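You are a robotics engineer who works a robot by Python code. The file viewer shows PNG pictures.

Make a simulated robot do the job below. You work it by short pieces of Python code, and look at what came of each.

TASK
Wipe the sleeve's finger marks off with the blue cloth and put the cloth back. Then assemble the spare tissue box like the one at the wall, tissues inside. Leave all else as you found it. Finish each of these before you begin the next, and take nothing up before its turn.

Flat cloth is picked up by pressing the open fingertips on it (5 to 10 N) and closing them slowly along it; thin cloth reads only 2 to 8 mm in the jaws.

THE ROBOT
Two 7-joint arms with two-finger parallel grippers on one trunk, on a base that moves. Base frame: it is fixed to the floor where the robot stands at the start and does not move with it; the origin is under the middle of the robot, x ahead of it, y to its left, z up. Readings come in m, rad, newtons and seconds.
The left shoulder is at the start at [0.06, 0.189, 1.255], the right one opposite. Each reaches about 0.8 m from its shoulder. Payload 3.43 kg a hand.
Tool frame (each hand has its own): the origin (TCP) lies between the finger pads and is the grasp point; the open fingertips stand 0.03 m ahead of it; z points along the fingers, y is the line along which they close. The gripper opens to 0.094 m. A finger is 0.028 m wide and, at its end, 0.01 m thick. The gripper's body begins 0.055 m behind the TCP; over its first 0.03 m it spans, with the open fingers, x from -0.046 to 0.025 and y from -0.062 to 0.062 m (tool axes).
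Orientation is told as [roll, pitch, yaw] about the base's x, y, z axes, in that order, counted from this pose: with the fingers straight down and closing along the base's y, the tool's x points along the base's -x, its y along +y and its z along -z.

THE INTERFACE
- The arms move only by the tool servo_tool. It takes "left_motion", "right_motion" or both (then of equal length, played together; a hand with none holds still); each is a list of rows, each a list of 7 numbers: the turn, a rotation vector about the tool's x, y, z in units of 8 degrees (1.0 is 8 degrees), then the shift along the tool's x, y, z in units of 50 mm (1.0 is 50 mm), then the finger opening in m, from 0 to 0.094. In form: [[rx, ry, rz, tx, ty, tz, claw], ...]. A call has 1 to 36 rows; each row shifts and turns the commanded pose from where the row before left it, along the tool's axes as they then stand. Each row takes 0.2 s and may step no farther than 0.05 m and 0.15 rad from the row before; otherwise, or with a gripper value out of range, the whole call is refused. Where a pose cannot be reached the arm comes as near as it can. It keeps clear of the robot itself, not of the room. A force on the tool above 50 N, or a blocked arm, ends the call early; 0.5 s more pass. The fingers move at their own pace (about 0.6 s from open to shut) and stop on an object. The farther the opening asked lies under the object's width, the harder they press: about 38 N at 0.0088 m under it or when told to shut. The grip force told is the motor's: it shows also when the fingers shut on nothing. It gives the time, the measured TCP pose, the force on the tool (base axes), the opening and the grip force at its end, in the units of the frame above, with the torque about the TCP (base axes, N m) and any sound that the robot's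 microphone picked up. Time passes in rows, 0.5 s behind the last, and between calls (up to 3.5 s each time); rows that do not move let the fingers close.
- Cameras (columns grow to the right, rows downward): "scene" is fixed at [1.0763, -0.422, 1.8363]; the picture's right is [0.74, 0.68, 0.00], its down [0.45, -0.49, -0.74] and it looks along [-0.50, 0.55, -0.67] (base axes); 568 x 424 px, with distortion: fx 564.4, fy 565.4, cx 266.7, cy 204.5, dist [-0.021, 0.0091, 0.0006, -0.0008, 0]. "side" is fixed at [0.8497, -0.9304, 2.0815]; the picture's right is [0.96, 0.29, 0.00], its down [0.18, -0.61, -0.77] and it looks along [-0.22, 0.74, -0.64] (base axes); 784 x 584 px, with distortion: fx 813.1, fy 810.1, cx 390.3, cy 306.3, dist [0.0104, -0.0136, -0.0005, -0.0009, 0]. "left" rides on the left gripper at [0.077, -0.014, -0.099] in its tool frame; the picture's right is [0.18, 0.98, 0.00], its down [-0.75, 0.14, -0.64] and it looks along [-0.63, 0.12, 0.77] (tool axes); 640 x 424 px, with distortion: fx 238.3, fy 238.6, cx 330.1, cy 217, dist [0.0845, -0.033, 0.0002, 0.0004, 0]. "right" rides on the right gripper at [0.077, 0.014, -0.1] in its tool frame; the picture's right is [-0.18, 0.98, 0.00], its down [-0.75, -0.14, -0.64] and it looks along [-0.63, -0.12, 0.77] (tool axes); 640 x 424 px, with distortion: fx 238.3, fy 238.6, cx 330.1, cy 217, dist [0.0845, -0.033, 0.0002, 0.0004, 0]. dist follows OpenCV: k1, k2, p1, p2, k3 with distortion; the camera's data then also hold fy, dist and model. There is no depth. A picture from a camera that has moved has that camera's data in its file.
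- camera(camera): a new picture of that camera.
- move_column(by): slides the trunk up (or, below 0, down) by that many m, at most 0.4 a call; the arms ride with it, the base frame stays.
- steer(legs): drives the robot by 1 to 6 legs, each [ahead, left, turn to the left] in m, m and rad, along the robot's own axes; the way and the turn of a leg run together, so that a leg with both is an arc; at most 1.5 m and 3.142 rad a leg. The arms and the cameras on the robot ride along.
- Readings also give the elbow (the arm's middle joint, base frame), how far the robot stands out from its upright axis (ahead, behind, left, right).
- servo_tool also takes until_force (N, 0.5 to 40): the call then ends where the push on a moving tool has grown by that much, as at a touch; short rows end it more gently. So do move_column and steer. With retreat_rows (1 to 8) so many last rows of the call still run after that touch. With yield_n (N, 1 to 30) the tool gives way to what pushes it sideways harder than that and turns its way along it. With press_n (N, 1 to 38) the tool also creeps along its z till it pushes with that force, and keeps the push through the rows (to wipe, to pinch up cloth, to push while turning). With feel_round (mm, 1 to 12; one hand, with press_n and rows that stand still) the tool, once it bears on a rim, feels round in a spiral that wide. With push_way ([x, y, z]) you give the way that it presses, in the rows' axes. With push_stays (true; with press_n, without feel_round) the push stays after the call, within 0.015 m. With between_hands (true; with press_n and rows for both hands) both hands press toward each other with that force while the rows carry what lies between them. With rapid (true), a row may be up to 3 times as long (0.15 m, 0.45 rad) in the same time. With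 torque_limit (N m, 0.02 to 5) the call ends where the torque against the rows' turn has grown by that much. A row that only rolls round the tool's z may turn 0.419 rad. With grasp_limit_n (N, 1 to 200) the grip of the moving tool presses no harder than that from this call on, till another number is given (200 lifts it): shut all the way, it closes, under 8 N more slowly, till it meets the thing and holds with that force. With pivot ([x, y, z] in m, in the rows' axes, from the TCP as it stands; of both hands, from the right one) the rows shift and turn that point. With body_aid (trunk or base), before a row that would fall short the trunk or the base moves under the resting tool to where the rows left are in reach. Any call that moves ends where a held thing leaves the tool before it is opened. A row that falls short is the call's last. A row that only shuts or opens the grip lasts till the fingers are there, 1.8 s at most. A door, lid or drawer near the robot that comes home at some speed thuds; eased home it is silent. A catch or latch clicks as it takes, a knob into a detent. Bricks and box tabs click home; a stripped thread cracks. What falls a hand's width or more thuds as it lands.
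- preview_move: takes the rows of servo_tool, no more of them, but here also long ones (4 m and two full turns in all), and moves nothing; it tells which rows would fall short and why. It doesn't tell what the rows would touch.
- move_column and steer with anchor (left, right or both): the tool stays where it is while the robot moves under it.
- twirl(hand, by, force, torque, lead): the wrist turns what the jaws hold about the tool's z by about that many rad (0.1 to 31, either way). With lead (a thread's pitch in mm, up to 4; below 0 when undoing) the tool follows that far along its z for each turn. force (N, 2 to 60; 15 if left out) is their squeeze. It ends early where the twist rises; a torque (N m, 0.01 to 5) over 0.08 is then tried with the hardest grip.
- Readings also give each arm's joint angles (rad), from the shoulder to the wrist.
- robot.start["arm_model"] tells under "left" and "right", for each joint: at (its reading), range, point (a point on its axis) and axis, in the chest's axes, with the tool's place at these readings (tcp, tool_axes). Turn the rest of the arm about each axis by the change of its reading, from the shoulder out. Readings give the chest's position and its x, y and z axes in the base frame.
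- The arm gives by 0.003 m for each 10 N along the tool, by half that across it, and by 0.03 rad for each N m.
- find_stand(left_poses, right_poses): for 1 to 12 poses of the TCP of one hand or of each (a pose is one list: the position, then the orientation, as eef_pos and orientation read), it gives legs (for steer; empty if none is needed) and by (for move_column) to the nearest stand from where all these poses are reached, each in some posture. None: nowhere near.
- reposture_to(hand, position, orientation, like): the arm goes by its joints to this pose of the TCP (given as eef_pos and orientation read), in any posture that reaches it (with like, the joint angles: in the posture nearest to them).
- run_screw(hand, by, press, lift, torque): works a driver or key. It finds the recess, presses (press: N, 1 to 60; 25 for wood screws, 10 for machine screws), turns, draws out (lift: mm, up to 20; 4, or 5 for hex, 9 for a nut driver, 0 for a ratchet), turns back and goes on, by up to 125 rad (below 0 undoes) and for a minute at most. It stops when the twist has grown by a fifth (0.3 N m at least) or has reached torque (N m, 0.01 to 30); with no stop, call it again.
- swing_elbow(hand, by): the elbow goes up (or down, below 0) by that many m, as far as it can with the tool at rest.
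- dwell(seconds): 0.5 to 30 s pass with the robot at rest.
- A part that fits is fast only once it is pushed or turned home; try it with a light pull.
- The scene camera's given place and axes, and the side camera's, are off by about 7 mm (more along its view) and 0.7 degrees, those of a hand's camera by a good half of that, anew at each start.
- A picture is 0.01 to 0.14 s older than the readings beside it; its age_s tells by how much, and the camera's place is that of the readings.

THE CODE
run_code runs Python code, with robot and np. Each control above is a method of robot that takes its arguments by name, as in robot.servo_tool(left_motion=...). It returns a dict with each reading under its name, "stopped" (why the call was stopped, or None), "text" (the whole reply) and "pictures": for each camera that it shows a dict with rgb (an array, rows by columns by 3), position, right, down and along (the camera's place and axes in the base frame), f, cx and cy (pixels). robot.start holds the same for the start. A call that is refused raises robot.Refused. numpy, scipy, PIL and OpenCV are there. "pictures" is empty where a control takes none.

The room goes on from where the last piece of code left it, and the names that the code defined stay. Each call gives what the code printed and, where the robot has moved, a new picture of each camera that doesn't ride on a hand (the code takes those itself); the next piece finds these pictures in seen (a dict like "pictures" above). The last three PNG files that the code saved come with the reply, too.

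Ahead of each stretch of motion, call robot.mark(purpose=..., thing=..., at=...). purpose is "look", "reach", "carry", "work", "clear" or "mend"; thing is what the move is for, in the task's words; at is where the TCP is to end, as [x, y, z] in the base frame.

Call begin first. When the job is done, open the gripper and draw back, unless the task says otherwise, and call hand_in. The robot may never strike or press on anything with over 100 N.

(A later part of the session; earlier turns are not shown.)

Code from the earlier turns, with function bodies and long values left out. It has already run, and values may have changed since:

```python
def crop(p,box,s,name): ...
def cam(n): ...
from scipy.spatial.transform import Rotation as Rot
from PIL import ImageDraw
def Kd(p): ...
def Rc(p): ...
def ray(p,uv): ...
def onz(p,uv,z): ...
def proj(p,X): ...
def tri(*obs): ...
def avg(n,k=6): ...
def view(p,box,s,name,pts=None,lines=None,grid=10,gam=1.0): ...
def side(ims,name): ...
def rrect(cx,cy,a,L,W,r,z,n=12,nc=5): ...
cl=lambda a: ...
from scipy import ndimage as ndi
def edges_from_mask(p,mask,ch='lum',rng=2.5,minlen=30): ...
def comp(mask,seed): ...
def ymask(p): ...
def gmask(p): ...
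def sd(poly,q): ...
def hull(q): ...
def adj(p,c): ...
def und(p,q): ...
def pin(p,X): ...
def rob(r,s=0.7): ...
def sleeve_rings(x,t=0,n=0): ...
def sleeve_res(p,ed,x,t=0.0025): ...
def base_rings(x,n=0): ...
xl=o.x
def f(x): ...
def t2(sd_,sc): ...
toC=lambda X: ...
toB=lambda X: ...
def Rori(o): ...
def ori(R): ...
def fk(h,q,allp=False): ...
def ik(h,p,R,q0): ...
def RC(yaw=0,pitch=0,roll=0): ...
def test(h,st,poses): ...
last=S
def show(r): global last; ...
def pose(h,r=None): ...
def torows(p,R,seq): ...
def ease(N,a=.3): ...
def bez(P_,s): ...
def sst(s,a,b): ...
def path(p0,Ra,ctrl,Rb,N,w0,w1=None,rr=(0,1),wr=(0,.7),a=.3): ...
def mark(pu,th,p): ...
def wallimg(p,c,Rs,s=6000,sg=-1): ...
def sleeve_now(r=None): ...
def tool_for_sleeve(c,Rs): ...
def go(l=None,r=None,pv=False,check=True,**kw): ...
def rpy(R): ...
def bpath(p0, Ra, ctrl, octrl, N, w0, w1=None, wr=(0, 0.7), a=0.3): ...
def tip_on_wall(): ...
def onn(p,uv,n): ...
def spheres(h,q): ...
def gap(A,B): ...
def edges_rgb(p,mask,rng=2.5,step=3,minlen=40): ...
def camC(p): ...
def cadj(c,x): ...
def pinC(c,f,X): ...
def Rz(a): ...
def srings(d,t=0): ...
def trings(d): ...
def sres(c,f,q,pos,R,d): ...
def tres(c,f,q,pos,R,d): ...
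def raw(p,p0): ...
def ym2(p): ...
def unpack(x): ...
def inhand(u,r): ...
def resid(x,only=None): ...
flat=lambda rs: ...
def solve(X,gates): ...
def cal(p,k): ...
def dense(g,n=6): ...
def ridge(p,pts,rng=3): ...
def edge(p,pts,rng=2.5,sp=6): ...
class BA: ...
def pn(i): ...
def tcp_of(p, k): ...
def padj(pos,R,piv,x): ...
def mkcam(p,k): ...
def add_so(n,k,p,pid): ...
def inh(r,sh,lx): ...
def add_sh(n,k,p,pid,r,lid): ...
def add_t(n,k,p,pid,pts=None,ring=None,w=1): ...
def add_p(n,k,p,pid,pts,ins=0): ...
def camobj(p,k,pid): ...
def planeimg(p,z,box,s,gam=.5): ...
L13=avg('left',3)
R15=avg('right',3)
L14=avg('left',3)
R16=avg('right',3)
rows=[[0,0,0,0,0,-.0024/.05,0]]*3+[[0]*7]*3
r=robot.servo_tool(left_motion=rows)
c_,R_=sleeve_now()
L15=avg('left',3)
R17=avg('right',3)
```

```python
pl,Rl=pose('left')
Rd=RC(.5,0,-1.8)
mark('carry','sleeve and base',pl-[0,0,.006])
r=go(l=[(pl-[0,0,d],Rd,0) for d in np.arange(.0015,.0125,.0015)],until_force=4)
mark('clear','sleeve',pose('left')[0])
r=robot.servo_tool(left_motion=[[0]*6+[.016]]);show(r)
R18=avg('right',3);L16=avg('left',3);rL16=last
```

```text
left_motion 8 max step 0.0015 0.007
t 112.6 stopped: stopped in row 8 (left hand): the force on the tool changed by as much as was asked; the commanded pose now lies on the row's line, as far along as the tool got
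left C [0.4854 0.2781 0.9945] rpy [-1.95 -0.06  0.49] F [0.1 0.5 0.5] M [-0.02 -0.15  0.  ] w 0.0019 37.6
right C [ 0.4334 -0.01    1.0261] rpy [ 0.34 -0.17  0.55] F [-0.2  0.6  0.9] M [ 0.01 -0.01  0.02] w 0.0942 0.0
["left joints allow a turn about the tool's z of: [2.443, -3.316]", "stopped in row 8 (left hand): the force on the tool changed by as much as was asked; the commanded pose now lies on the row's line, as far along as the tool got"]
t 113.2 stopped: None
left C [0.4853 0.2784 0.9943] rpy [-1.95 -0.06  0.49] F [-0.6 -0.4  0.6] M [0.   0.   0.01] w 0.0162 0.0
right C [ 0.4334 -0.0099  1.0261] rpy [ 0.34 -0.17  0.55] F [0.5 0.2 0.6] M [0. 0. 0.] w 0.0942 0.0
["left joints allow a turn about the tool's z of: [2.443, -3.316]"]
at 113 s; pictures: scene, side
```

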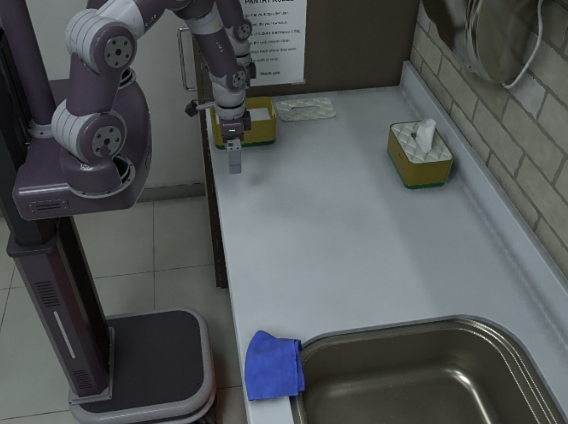

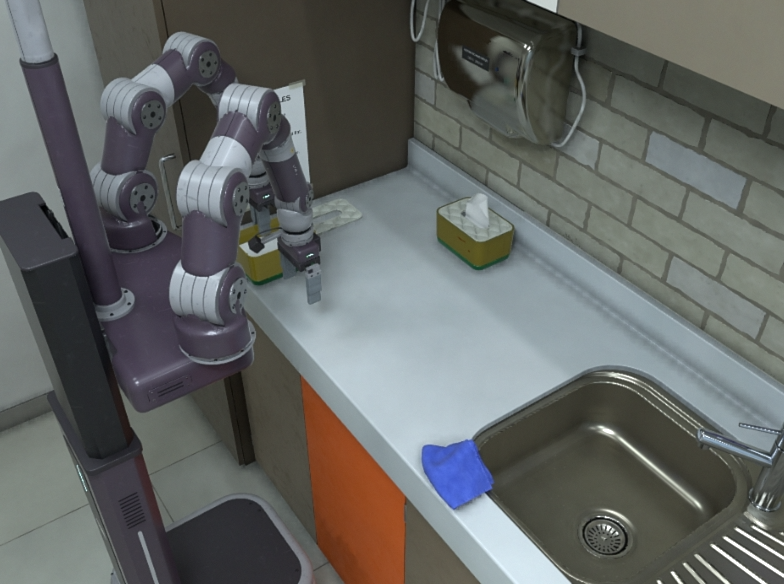

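```python
pl,Rl=pose('left')
hl_=np.array([.690,.288,.962])
l=path(pl,Rl,[pl+[0,0,.075],(.52,.28,1.06),(.69,.288,1.03),hl_],RC(.3),13,.016,.06,wr=(.2,.8))
print(np.array([s[0] for s in l]))
mark('reach','lid',hl_-[0,0,.03])
r=go(l=l);print(r['left_joint angles'])
L17=avg('left',4);rL17=last;R19=avg('right',4);rR19=last
view(camobj(L17,'L','x'),(0,0,640,424),2,'a.png',gam=.8,grid=20,lines=[cl(rrect(*xl))])
```

```text
[[0.4854 0.2784 0.9997]
 [0.4868 0.2784 1.0149]
 [0.4958 0.2789 1.0355]
 [0.5193 0.28   1.0467]
 [0.5462 0.2812 1.0469]
 [0.5727 0.2825 1.0425]
 [0.5987 0.2837 1.0354]
 [0.6239 0.2849 1.026 ]
 [0.648  0.286  1.0141]
 [0.6698 0.287  0.9989]
 [0.6845 0.2877 0.9817]
 [0.6896 0.288  0.9674]
 [0.69   0.288  0.962 ]]
left_motion 13 max step 0.0269 0.003
t 116.2 stopped: None
left C [0.6895 0.2874 0.9609] rpy [-0.29  0.06  0.55] F [ 0.1 -0.6  0.5] M [-0.   -0.01  0.01] w 0.0603 0.2
right C [ 0.4333 -0.0099  1.0261] rpy [ 0.34 -0.17  0.55] F [ 0.4 -0.5  0. ] M [-0.02 -0.01 -0.04] w 0.0942 0.1
["left joints allow a turn about the tool's z of: [2.793, -3.142]"]
[0.229, 1.21, 0.218, 0.78, 0.007, 0.934, -0.236]
at 116 s; pictures: scene, side, a.png
```

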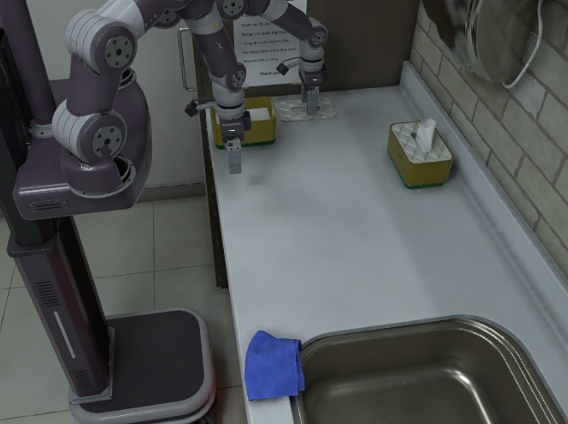

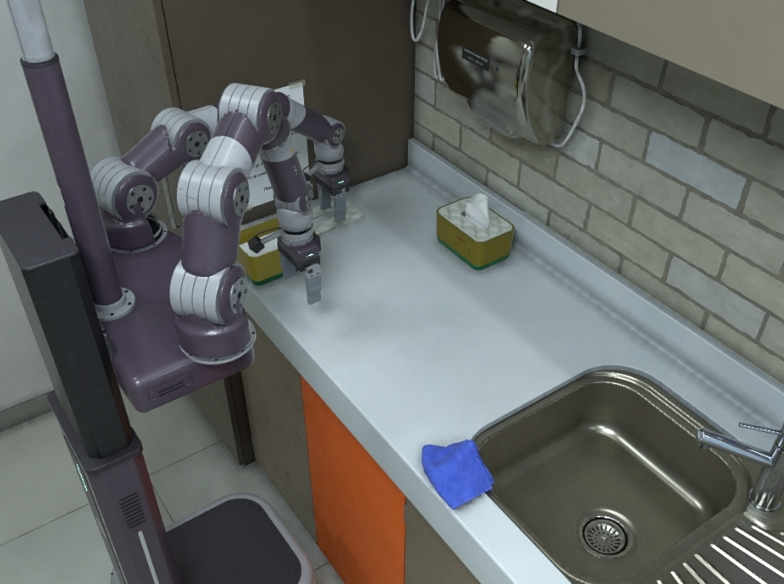

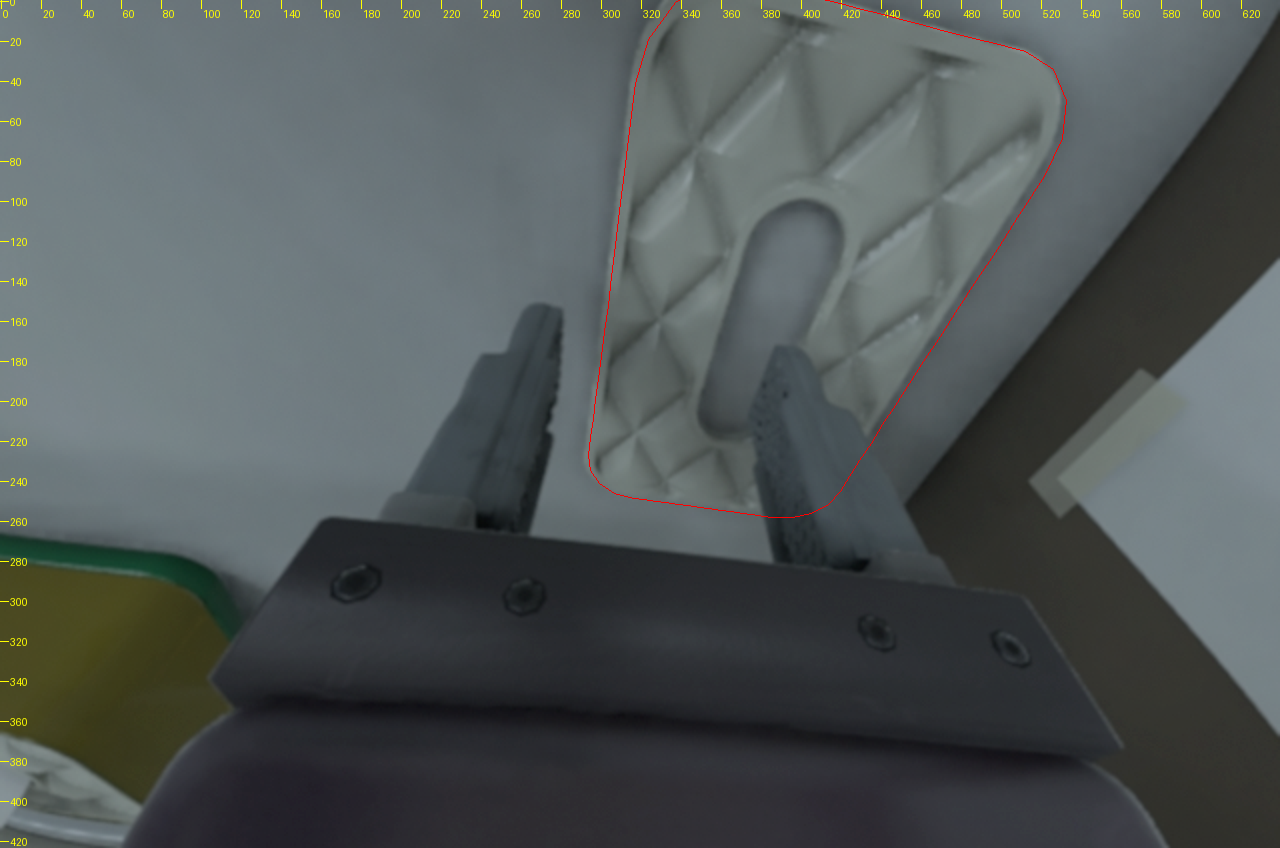

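```python
Lc=camobj(L17,'L','x')
print([toC(onz(Lc,q,.904)) for q in[(302,150),(362,150),(407,150),(402,99),(362,219)]])
pl,Rl=pose('left')
zs=list(np.linspace(pl[2],.938,6)[1:])+list(np.arange(.9365,.925,-.0015))
r=go(l=[(np.array([.6895,.2875,z]),RC(.3),.06) for z in zs],until_force=3)
L18=avg('left',3);rL18=last
view(L18,(220,60,520,290),4,'a.png',gam=.8,grid=20)
```

```text
[array([0.6835, 0.2659, 0.904 ]), array([0.6755, 0.3057, 0.904 ]), array([0.6699, 0.3353, 0.904 ]), array([0.6412, 0.3197, 0.904 ]), array([0.7344, 0.323 , 0.904 ])]
left_motion 13 max step 0.0046 0.007
t 119.3 stopped: stopped in row 13 (left hand): the force on the tool changed by as much as was asked; the commanded pose now lies on the row's line, as far along as the tool got
left C [0.6903 0.2889 0.9308] rpy [ 0.17 -0.06  0.03] F [-0.   0.5  1.6] M [-0.08  0.03  0.  ] w 0.0603 0.1
right C [ 0.4333 -0.01    1.0261] rpy [ 0.34 -0.17  0.55] F [ 0.2 -0.6  0.3] M [-0.01  0.03 -0.01] w 0.0942 0.1
["left joints allow a turn about the tool's z of: [2.793, -3.142]", "stopped in row 13 (left hand): the force on the tool changed by as much as was asked; the commanded pose now lies on the row's line, as far along as the tool got"]
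at 119 s; pictures: scene, side, a.png
```

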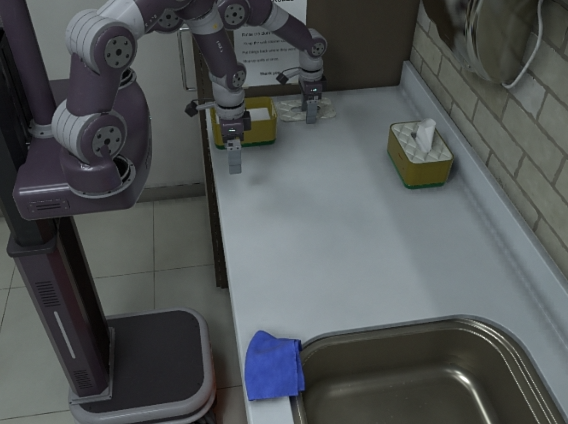

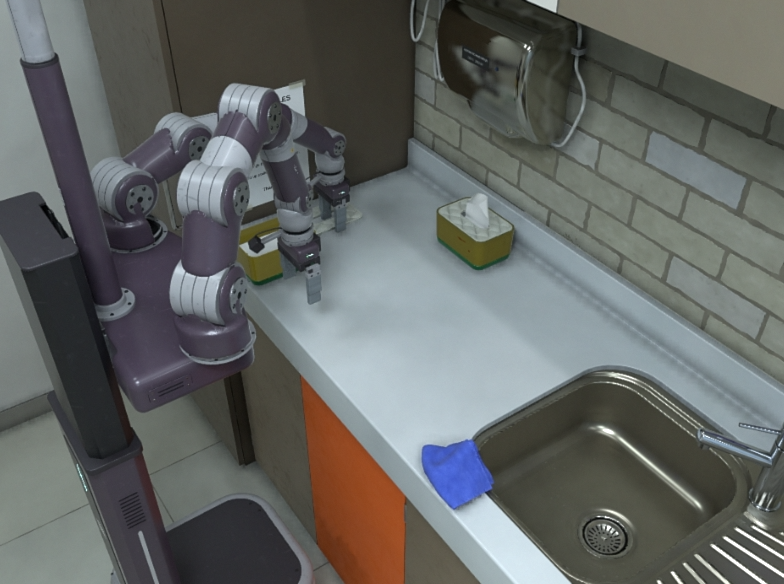

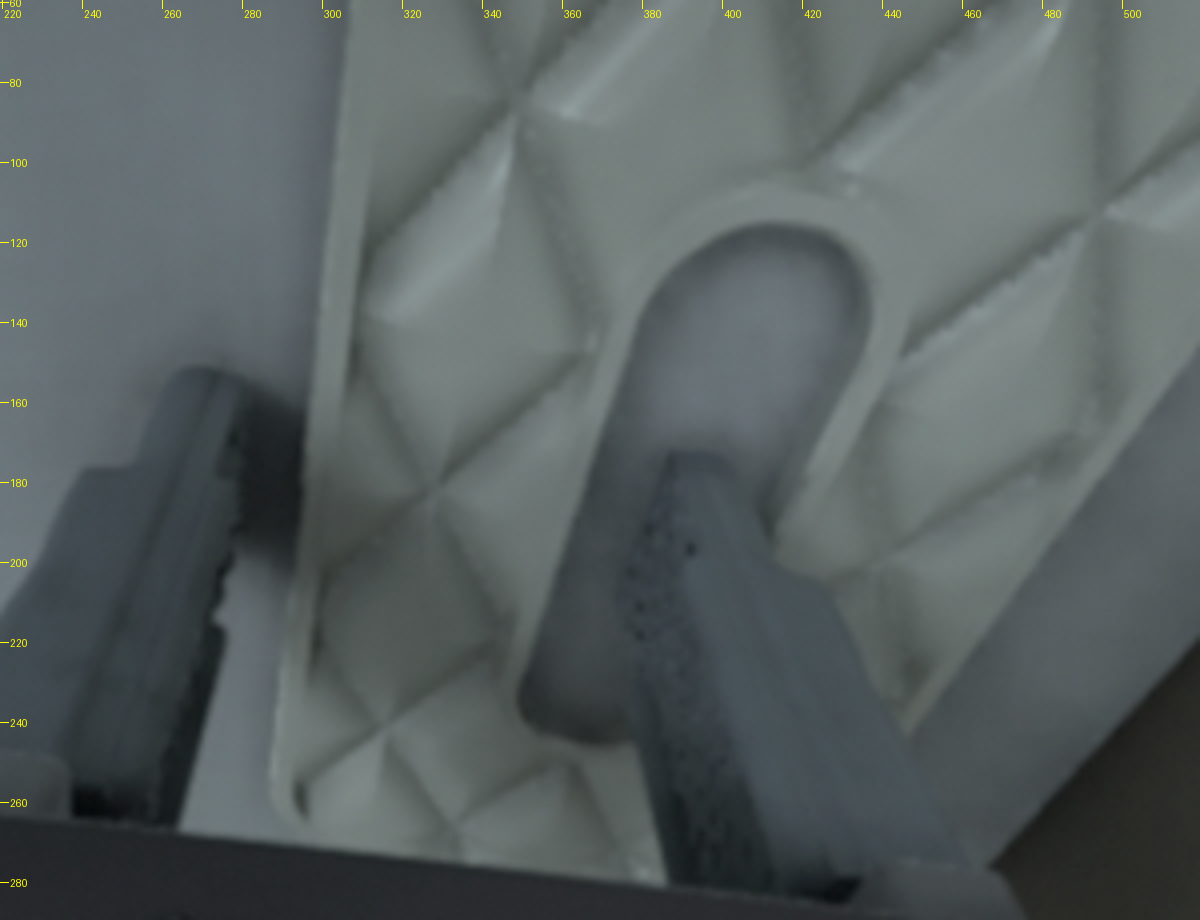

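```python
r=robot.servo_tool(left_motion=[[0]*6+[w] for w in(.052,.045,.02)],grasp_limit_n=22);show(r)
L19=avg('left',4);rL19=last
view(L19,(220,0,640,290),3,'a.png',gam=.8,grid=20)
```

```text
t 121.0 stopped: None
left C [0.6906 0.2887 0.9311] rpy [ 0.34  0.11 -0.08] F [-0.8 -0.1  1.8] M [ 0.07 -0.1   0.  ] w 0.0398 22.7
right C [ 0.4333 -0.01    1.0261] rpy [ 0.34 -0.17  0.55] F [-0.3 -0.4  0.2] M [0.   0.   0.02] w 0.0942 0.0
["left joints allow a turn about the tool's z of: [2.793, -3.142]"]
at 121 s; pictures: scene, side, a.png
```

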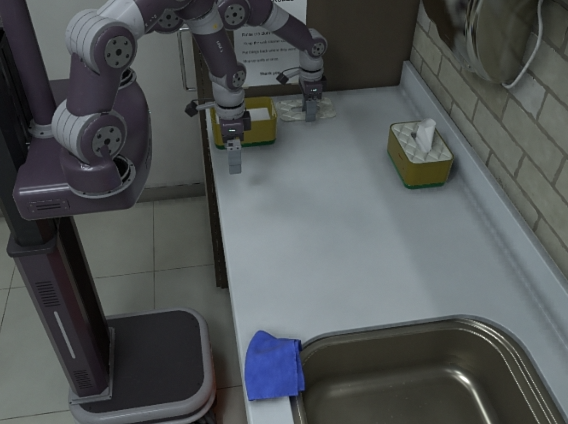

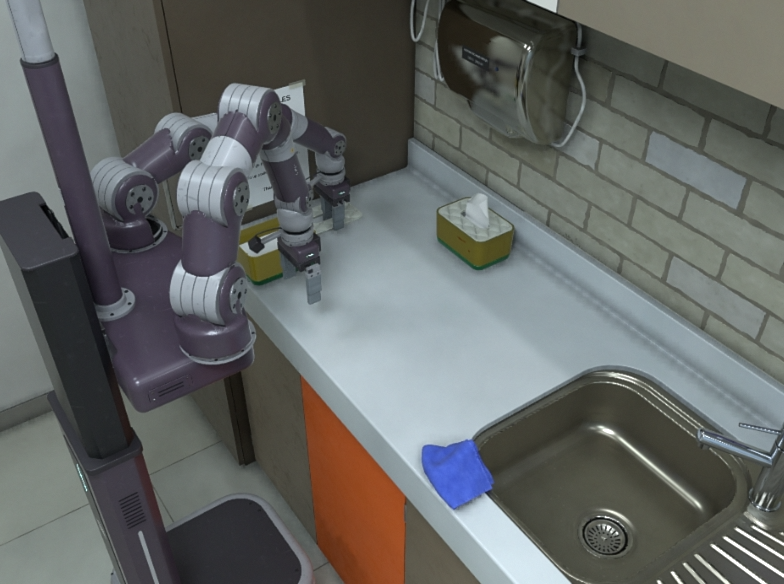

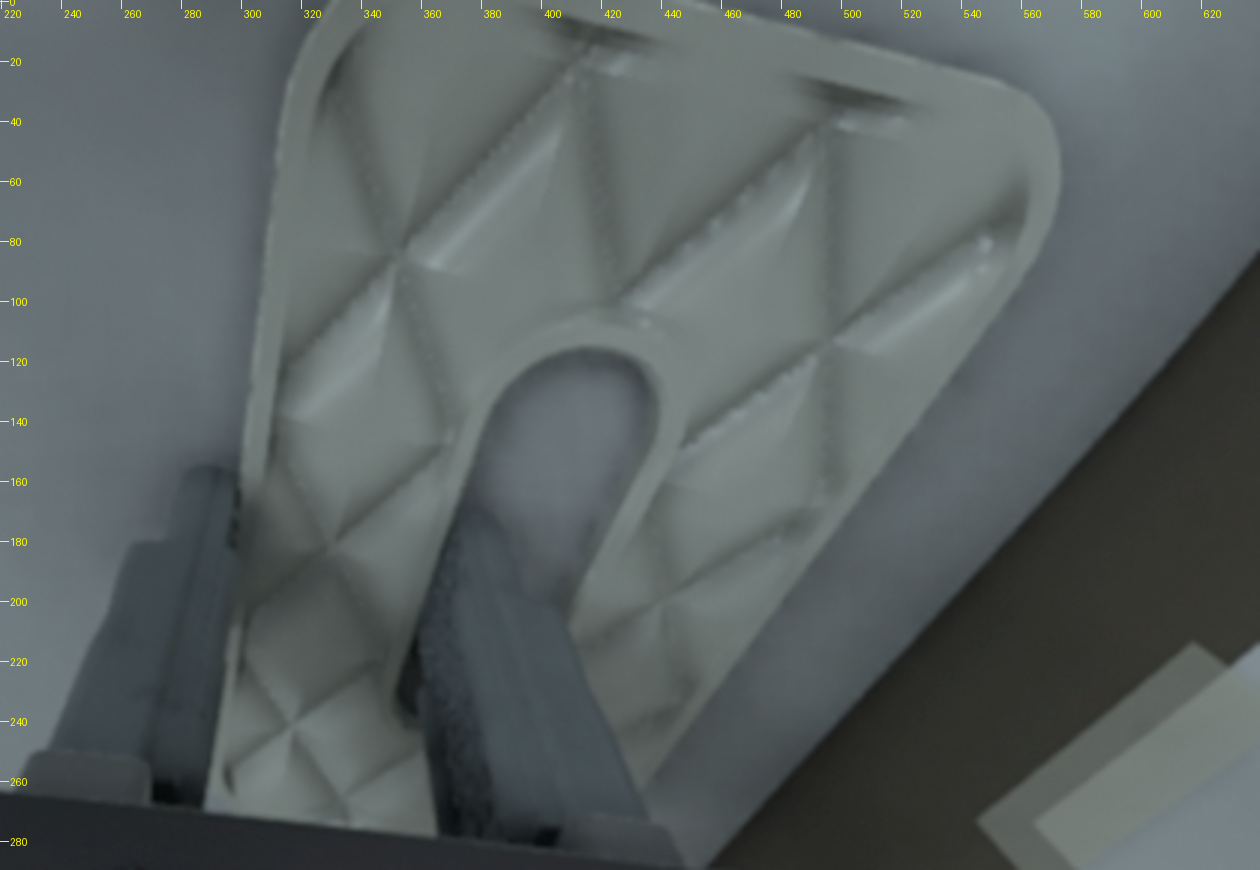

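```python
pl,Rl=pose('left')
ld_t=np.array([.003,.036,.03])
hv=np.array([.4895,.184,1.028])
l=bpath(pl,Rl,[pl+[0,0,.10],(.675,.27,1.09),(.52,.19,1.07),hv+[0,0,.025],hv],[(0,-8,0),(0,-3,.4),(0,0,.4)],19,.02)
for p,R,w in l[:12]:
    g=rrect(0,0,0,.175,.114,.02,0)@R.T+p+R@ld_t;print(p.round(3),g[:,0].min().round(3),g[:,2].min().round(3))
ok=go(l=l,pv=True)
```

```text
[0.691 0.289 0.934] 0.6 0.904
[0.69  0.289 0.943] 0.6 0.912
[0.69  0.288 0.957] 0.6 0.924
[0.688 0.287 0.975] 0.599 0.941
[0.684 0.284 0.995] 0.596 0.959
[0.676 0.279 1.014] 0.588 0.978
[0.665 0.271 1.031] 0.576 0.994
[0.65  0.262 1.044] 0.561 1.007
[0.632 0.253 1.053] 0.544 1.016
[0.614 0.242 1.059] 0.525 1.022
[0.595 0.232 1.062] 0.506 1.026
[0.575 0.222 1.063] 0.486 1.028
left_motion 19 max step 0.0218 0.016
every row is in reach
at 121 s; pictures: scene, side
```

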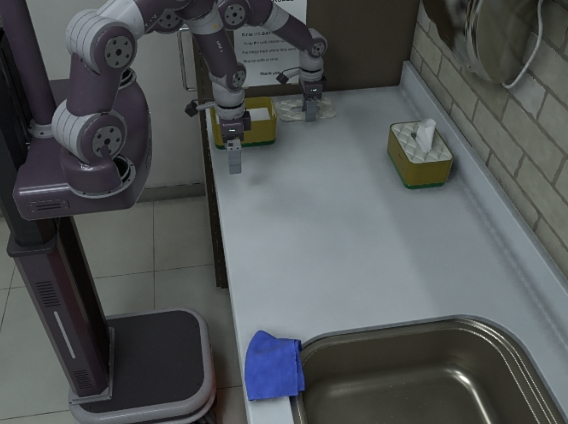

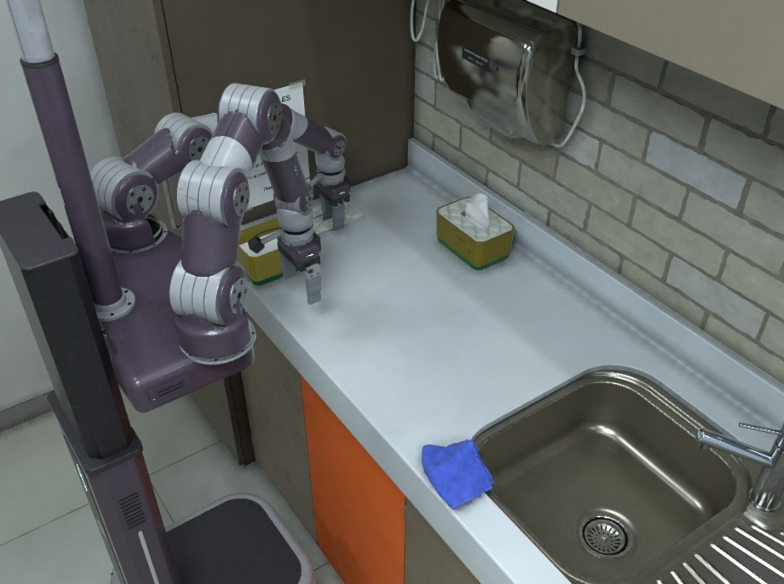

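```python
l=bpath(pl,Rl,[pl+[0.005,0,.12],(.695,.28,1.11),(.52,.19,1.07),hv+[0,0,.025],hv],[(0,-10,0),(0,-4,.4),(0,0,.4)],20,.02)
for p,R,w in l[4:10]:
    g=rrect(0,0,0,.175,.114,.02,0)@R.T+p+R@ld_t;print(p.round(3),g[:,0].min().round(3),g[:,2].min().round(3))
mark('carry','lid',hv-[0,0,.012])
r=go(l=l)
L20=avg('left',4);rL20=last;R20=avg('right',4)
view(L20,(220,0,640,290),3,'a.png',gam=.8,grid=20)
view(R20,(480,0,640,320),3.5,'b.png',gam=.7,grid=20)
```

```text
[0.69  0.286 0.993] 0.602 0.957
[0.687 0.283 1.015] 0.599 0.977
[0.679 0.278 1.035] 0.591 0.996
[0.666 0.27  1.051] 0.579 1.012
[0.65  0.261 1.061] 0.562 1.023
[0.631 0.251 1.068] 0.544 1.03
left_motion 20 max step 0.022 0.019
t 125.3 stopped: None
left C [0.4881 0.1838 1.0267] rpy [-0.29 -0.34  0.55] F [-0.2 -0.8  0. ] M [-0.03  0.   -0.03] w 0.0398 22.4
right C [ 0.4333 -0.0102  1.0261] rpy [ 0.34 -0.17  0.55] F [ 0.6 -0.6 -0.5] M [0.02 0.01 0.04] w 0.0942 0.1
["left joints allow a turn about the tool's z of: [2.793, -2.967]"]
at 125 s; pictures: scene, side, a.png, b.png
```

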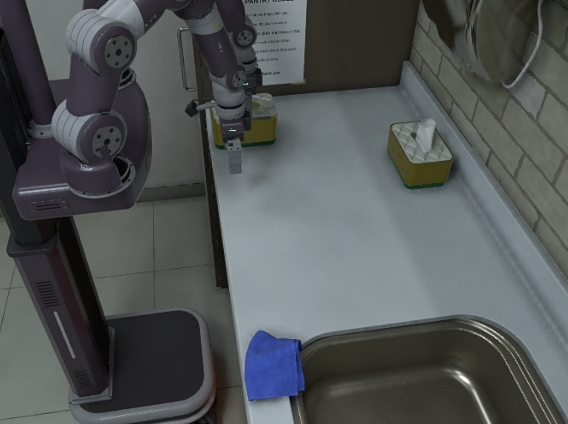

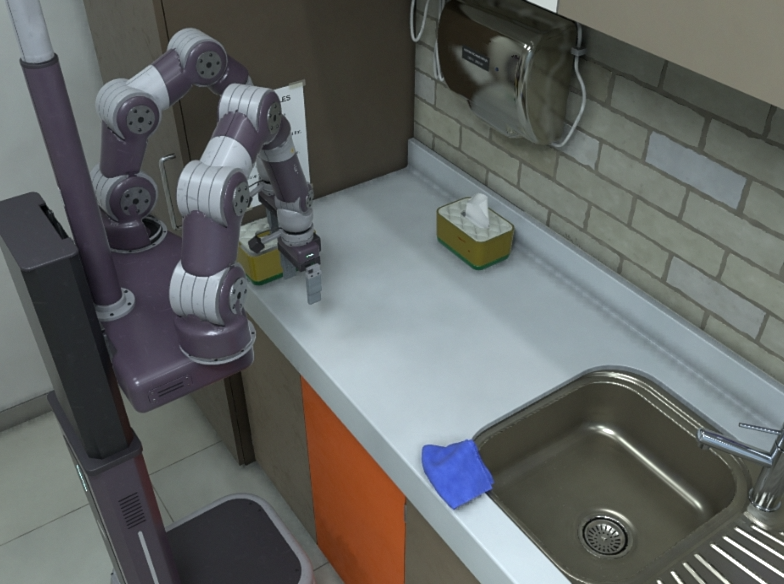

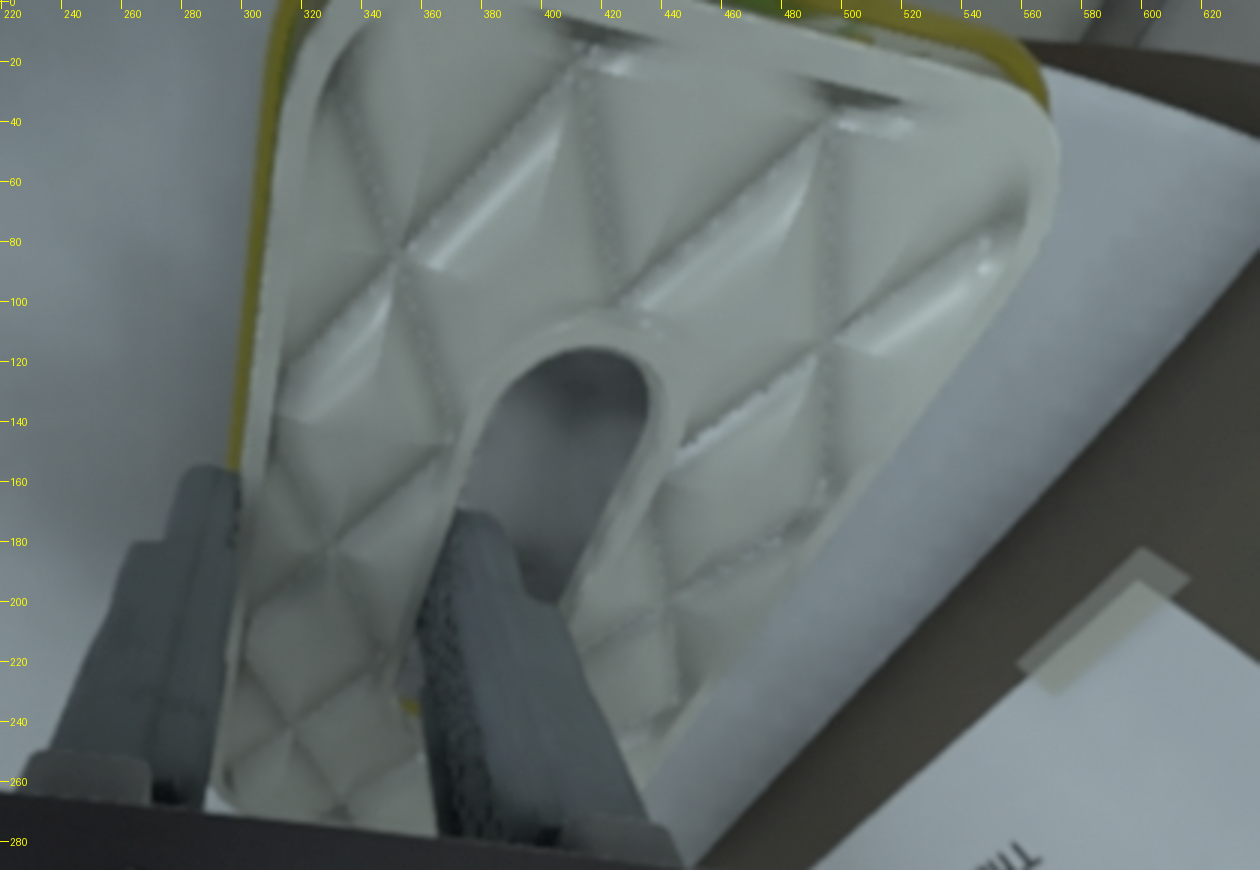

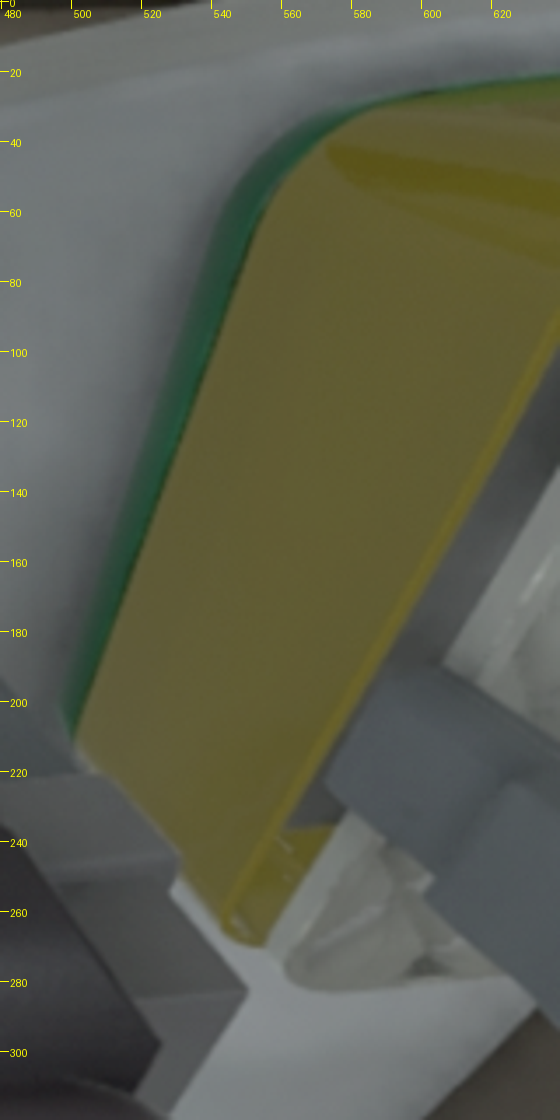

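```python
def prof(p,z,a,b,ax,w=.004):
    # colour profile along n (ax=0) or u (ax=1) in the plane z
    t=np.arange(a[0],a[1],.0001);s=np.linspace(b-w,b+w,9);T_,S_=np.meshgrid(t,s);P_=np.stack([T_,S_,T_*0+z] if ax==0 else [S_,T_,T_*0+z],-1).reshape(-1,3)
    q=proj(p,toB(P_));v=np.stack([ndi.map_coordinates(p['rgb'][...,k].astype(float),[q[:,1],q[:,0]],order=3,mode='nearest') for k in range(3)],-1).reshape(9,-1,3).mean(0);return t,v
from scipy.signal import find_peaks
def peaks(p,z,a,b,ax):
    t,v=prof(p,z,a,b,ax);g=np.linalg.norm(np.gradient(v,axis=0),axis=1)*10;k=find_peaks(g,height=8,prominence=3)[0];return [(round(t[i],4),int(g[i])) for i in k]
Lc=camobj(L20,'L','x');print(toC(Lc['position']))
for z in(.9865,1.0):
    print(z)
    for n in(.425,.445,.47):print(' n',n,peaks(Lc,z,(.155,.17),n,1))
    for u in(.232,.243,.255):print(' u',u,peaks(Lc,z,(.39,.405),u,0))
ims=[]
for z in(.9865,1.0):
    im,Tf=planeimg(Lc,z,(.39,.45,.15,.29),7000,.7);d=ImageDraw.Draw(im)
    for n in np.arange(.39,.45,.01):d.text(Tf([(n,.29)])[0],'|%.2f'%n,fill='red')
    for u in np.arange(.16,.29,.01):x,y=Tf([(.44,u)])[0];d.text((x,y-5),'-%.2f'%u,fill='red')
    ims.append(im)
side(ims,'a.png')
```

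```text
[0.4102 0.1655 1.1234]
0.9865
 n 0.425 [(np.float64(0.1571), 49), (np.float64(0.1601), 109), (np.float64(0.1648), 20)]
 n 0.445 [(np.float64(0.1574), 44), (np.float64(0.1602), 85), (np.float64(0.165), 11)]
 n 0.47 [(np.float64(0.1576), 27), (np.float64(0.1604), 63), (np.float64(0.1651), 68), (np.float64(0.1669), 25)]
 u 0.232 [(np.float64(0.3961), 20), (np.float64(0.3968), 43), (np.float64(0.3977), 16), (np.float64(0.3987), 156), (np.float64(0.3995), 21), (np.float64(0.4032), 39), (np.float64(0.404), 12)]
 u 0.243 [(np.float64(0.3937), 31), (np.float64(0.396), 30), (np.float64(0.3966), 106), (np.float64(0.3978), 24), (np.float64(0.3986), 119), (np.float64(0.3995), 9), (np.float64(0.4032), 165), (np.float64(0.4041), 16)]
 u 0.255 [(np.float64(0.3936), 47), (np.float64(0.3966), 91), (np.float64(0.3976), 17), (np.float64(0.3985), 130), (np.float64(0.3993), 20), (np.float64(0.403), 16)]
1.0
 n 0.425 [(np.float64(0.1579), 56), (np.float64(0.1606), 120), (np.float64(0.1648), 19)]
 n 0.445 [(np.float64(0.1582), 46), (np.float64(0.1607), 94), (np.float64(0.1619), 10), (np.float64(0.1651), 21)]
 n 0.47 [(np.float64(0.1585), 23), (np.float64(0.1609), 63), (np.float64(0.1652), 52), (np.float64(0.1667), 16)]
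 u 0.232 [(np.float64(0.3954), 15), (np.float64(0.3974), 32), (np.float64(0.398), 106), (np.float64(0.399), 36), (np.float64(0.3998), 162), (np.float64(0.4005), 23), (np.float64(0.4039), 162), (np.float64(0.4047), 16)]
 u 0.243 [(np.float64(0.3952), 52), (np.float64(0.3979), 107), (np.float64(0.3989), 26), (np.float64(0.3996), 146), (np.float64(0.4004), 31), (np.float64(0.4038), 81), (np.float64(0.4046), 37)]
 u 0.255 [(np.float64(0.3949), 58), (np.float64(0.3959), 21), (np.float64(0.397), 88), (np.float64(0.3979), 26), (np.float64(0.3998), 141)]
at 125 s; pictures: a.png
```

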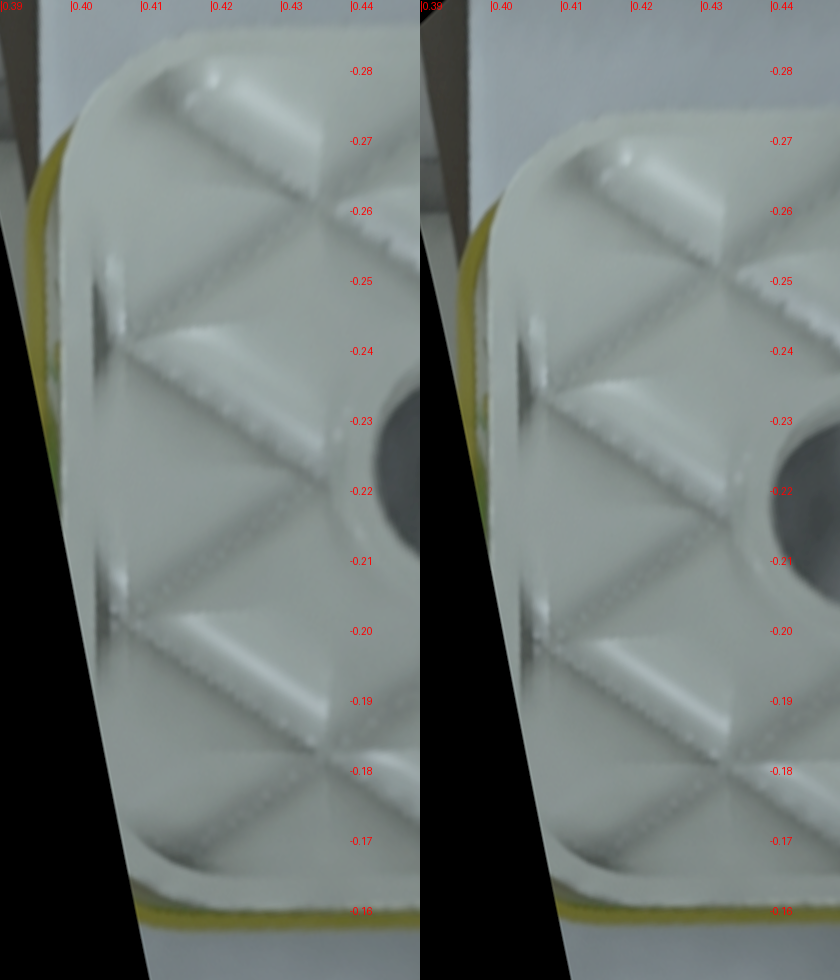

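```python
pl,Rl=pose('left')
edge_t=np.array([0,-.02,.03])
e0=pl+Rl@edge_t
Rn=RC(.65,.1,-1.1);e1=e0+[-.0028,-.0008,0];e1[2]=.987+.0045
pn_=e1-Rn@edge_t
r=go(l=path(pl,Rl,[pn_],Rn,4,.02,a=.15),until_force=2.5)
def lidcheck(zl=None):
    global Lq
    Lq=avg('left',4);Lc=camobj(Lq,'L','x');p,R=pose('left')
    zr=(p+R@[.06,-.02,.027])[2] if zl is None else zl;zn=(p+R@[.087,.06,.027])[2] if zl is None else zl
    f=lambda v:[(float(a),b) for a,b in v]
    print('cam',toC(Lc['position']),zr,zn)
    for n in(.425,.465):print(' n',n,'rim',f(peaks(Lc,.9865,(.154,.164),n,1)),'lid',f(peaks(Lc,zr,(.154,.164),n,1)))
    for u in(.232,.252):print(' u',u,'rim',f(peaks(Lc,.9865,(.39,.402),u,0)),'lid',f(peaks(Lc,zn,(.39,.402),u,0)))
    view(Lq,(270,0,600,280),3.6,'a.png',gam=.8,grid=20)
lidcheck()
```

```text
left_motion 4 max step 0.0016 0.004
t 126.5 stopped: None
left C [0.486  0.1828 1.0212] rpy [-0.8   0.    0.55] F [ 0.2  0.1 -0.4] M [-0.03  0.    0.02] w 0.0398 22.6
right C [ 0.4333 -0.0103  1.0261] rpy [ 0.34 -0.17  0.55] F [-0.6 -0.5 -0.1] M [-0.02 -0.    0.01] w 0.0942 0.0
["left joints allow a turn about the tool's z of: [2.793, -2.967]"]
cam [0.4099 0.166  1.1185] 0.9944826368102053 0.9933626733965135
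 n 0.425 rim [(0.1579, 47), (0.1594, 84)] lid [(0.1584, 50), (0.1598, 88)]
 n 0.465 rim [(0.158, 23), (0.1596, 58)] lid [(0.1586, 23), (0.1599, 60)]
 u 0.232 rim [(0.3951, 57), (0.3978, 189), (0.3986, 31)] lid [(0.3958, 57), (0.3984, 189), (0.3992, 19)]
 u 0.252 rim [(0.3949, 46), (0.3976, 194), (0.3985, 16)] lid [(0.3952, 53), (0.3984, 189)]
at 126 s; pictures: scene, side, a.png
```

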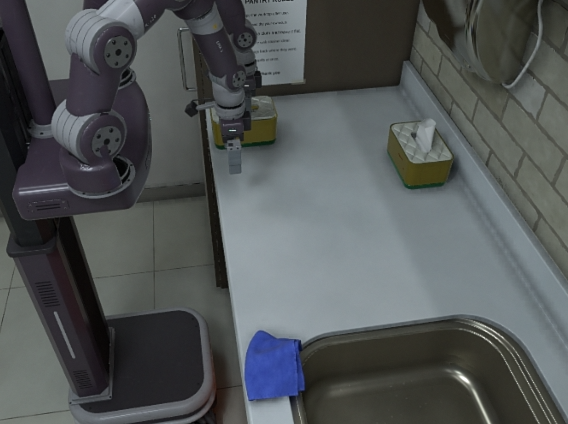

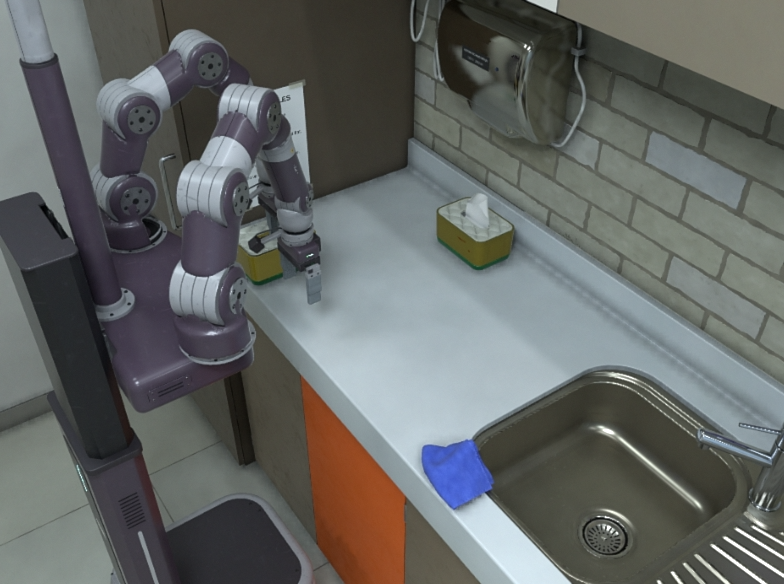

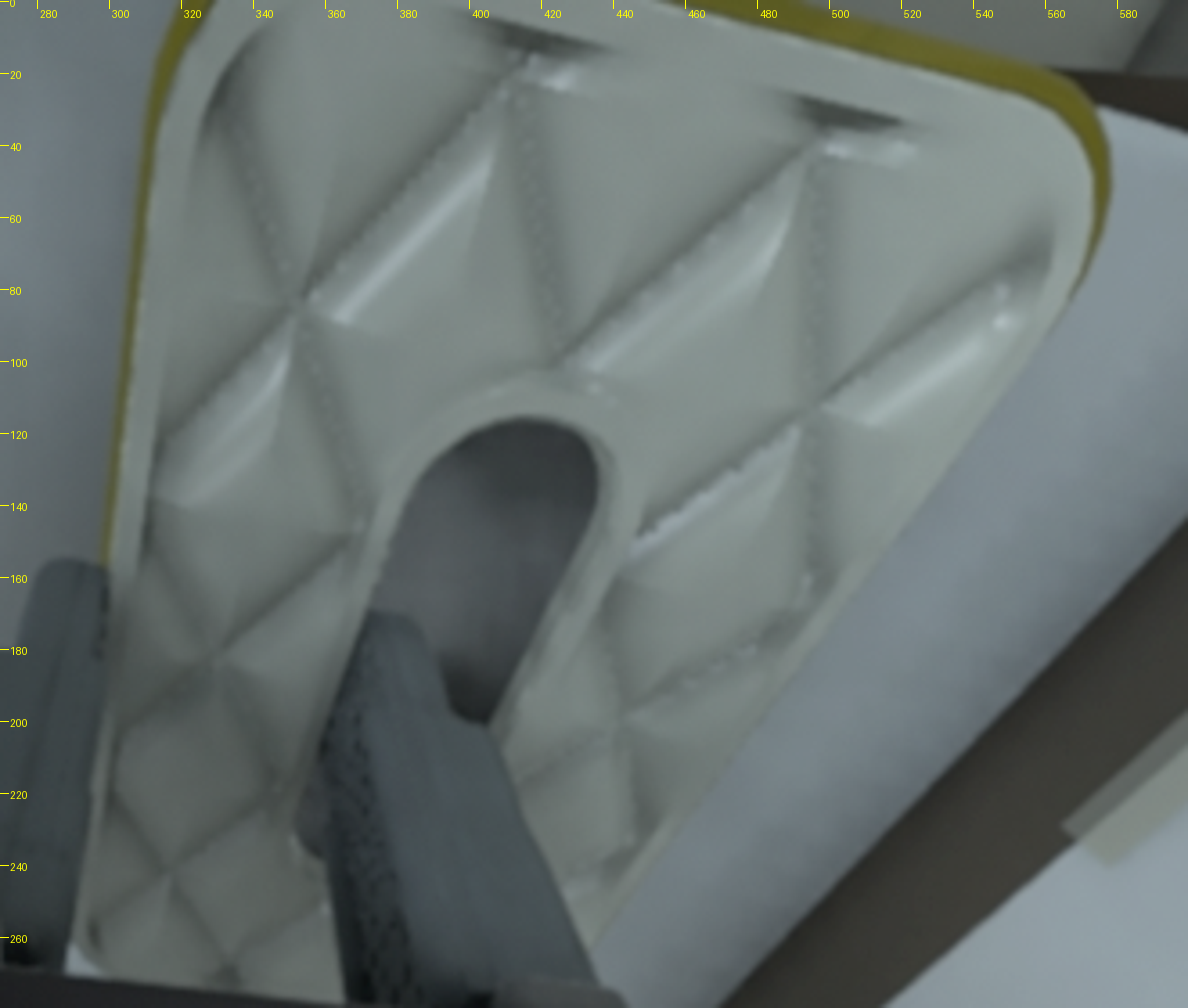

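```python
pl,Rl=pose('left');e0=pl+Rl@edge_t
seq=[]
for k in range(1,9):
    Rk=Rot.from_euler('x',-.7*min(1,k/3),degrees=True).as_matrix()@Rl
    ek=e0+[0,.0008*np.clip((k-2)/3,0,1),-.001*k];seq.append((ek-Rk@edge_t,Rk,.02))
r=go(l=seq,until_force=2.5)
lidcheck();R21=avg('right',3);view(R21,(520,60,640,300),4.5,'b.png',gam=.7,grid=20)
```

```text
left_motion 8 max step 0.0012 0.004
t 127.9 stopped: stopped in row 5 (left hand): the force on the tool changed by as much as was asked; the commanded pose now lies on the row's line, as far along as the tool got
left C [0.4862 0.1829 1.0187] rpy [-1.38  0.29  0.66] F [0.1 0.1 0.8] M [-0.   -0.03  0.  ] w 0.0398 22.0
right C [ 0.4334 -0.0102  1.0261] rpy [ 0.34 -0.17  0.55] F [ 0.2 -0.5  0.6] M [ 0.    0.01 -0.01] w 0.0942 0.1
["left joints allow a turn about the tool's z of: [2.793, -3.142]", "stopped in row 5 (left hand): the force on the tool changed by as much as was asked; the commanded pose now lies on the row's line, as far along as the tool got"]
cam [0.4091 0.167  1.1162] 0.992488059700778 0.9907032674506164
 n 0.425 rim [(0.157, 53), (0.1592, 83)] lid [(0.1575, 55), (0.1596, 84)]
 n 0.465 rim [(0.1574, 27), (0.1593, 62)] lid [(0.1579, 27), (0.1597, 62)]
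 u 0.232 rim [(0.3939, 57), (0.3966, 189), (0.3975, 24), (0.401, 132), (0.4018, 16)] lid [(0.3943, 58), (0.397, 191), (0.3978, 20), (0.4013, 159)]
 u 0.252 rim [(0.3936, 48), (0.3965, 196), (0.3974, 14)] lid [(0.394, 46), (0.397, 185)]
at 128 s; pictures: scene, side, a.png, b.png
```

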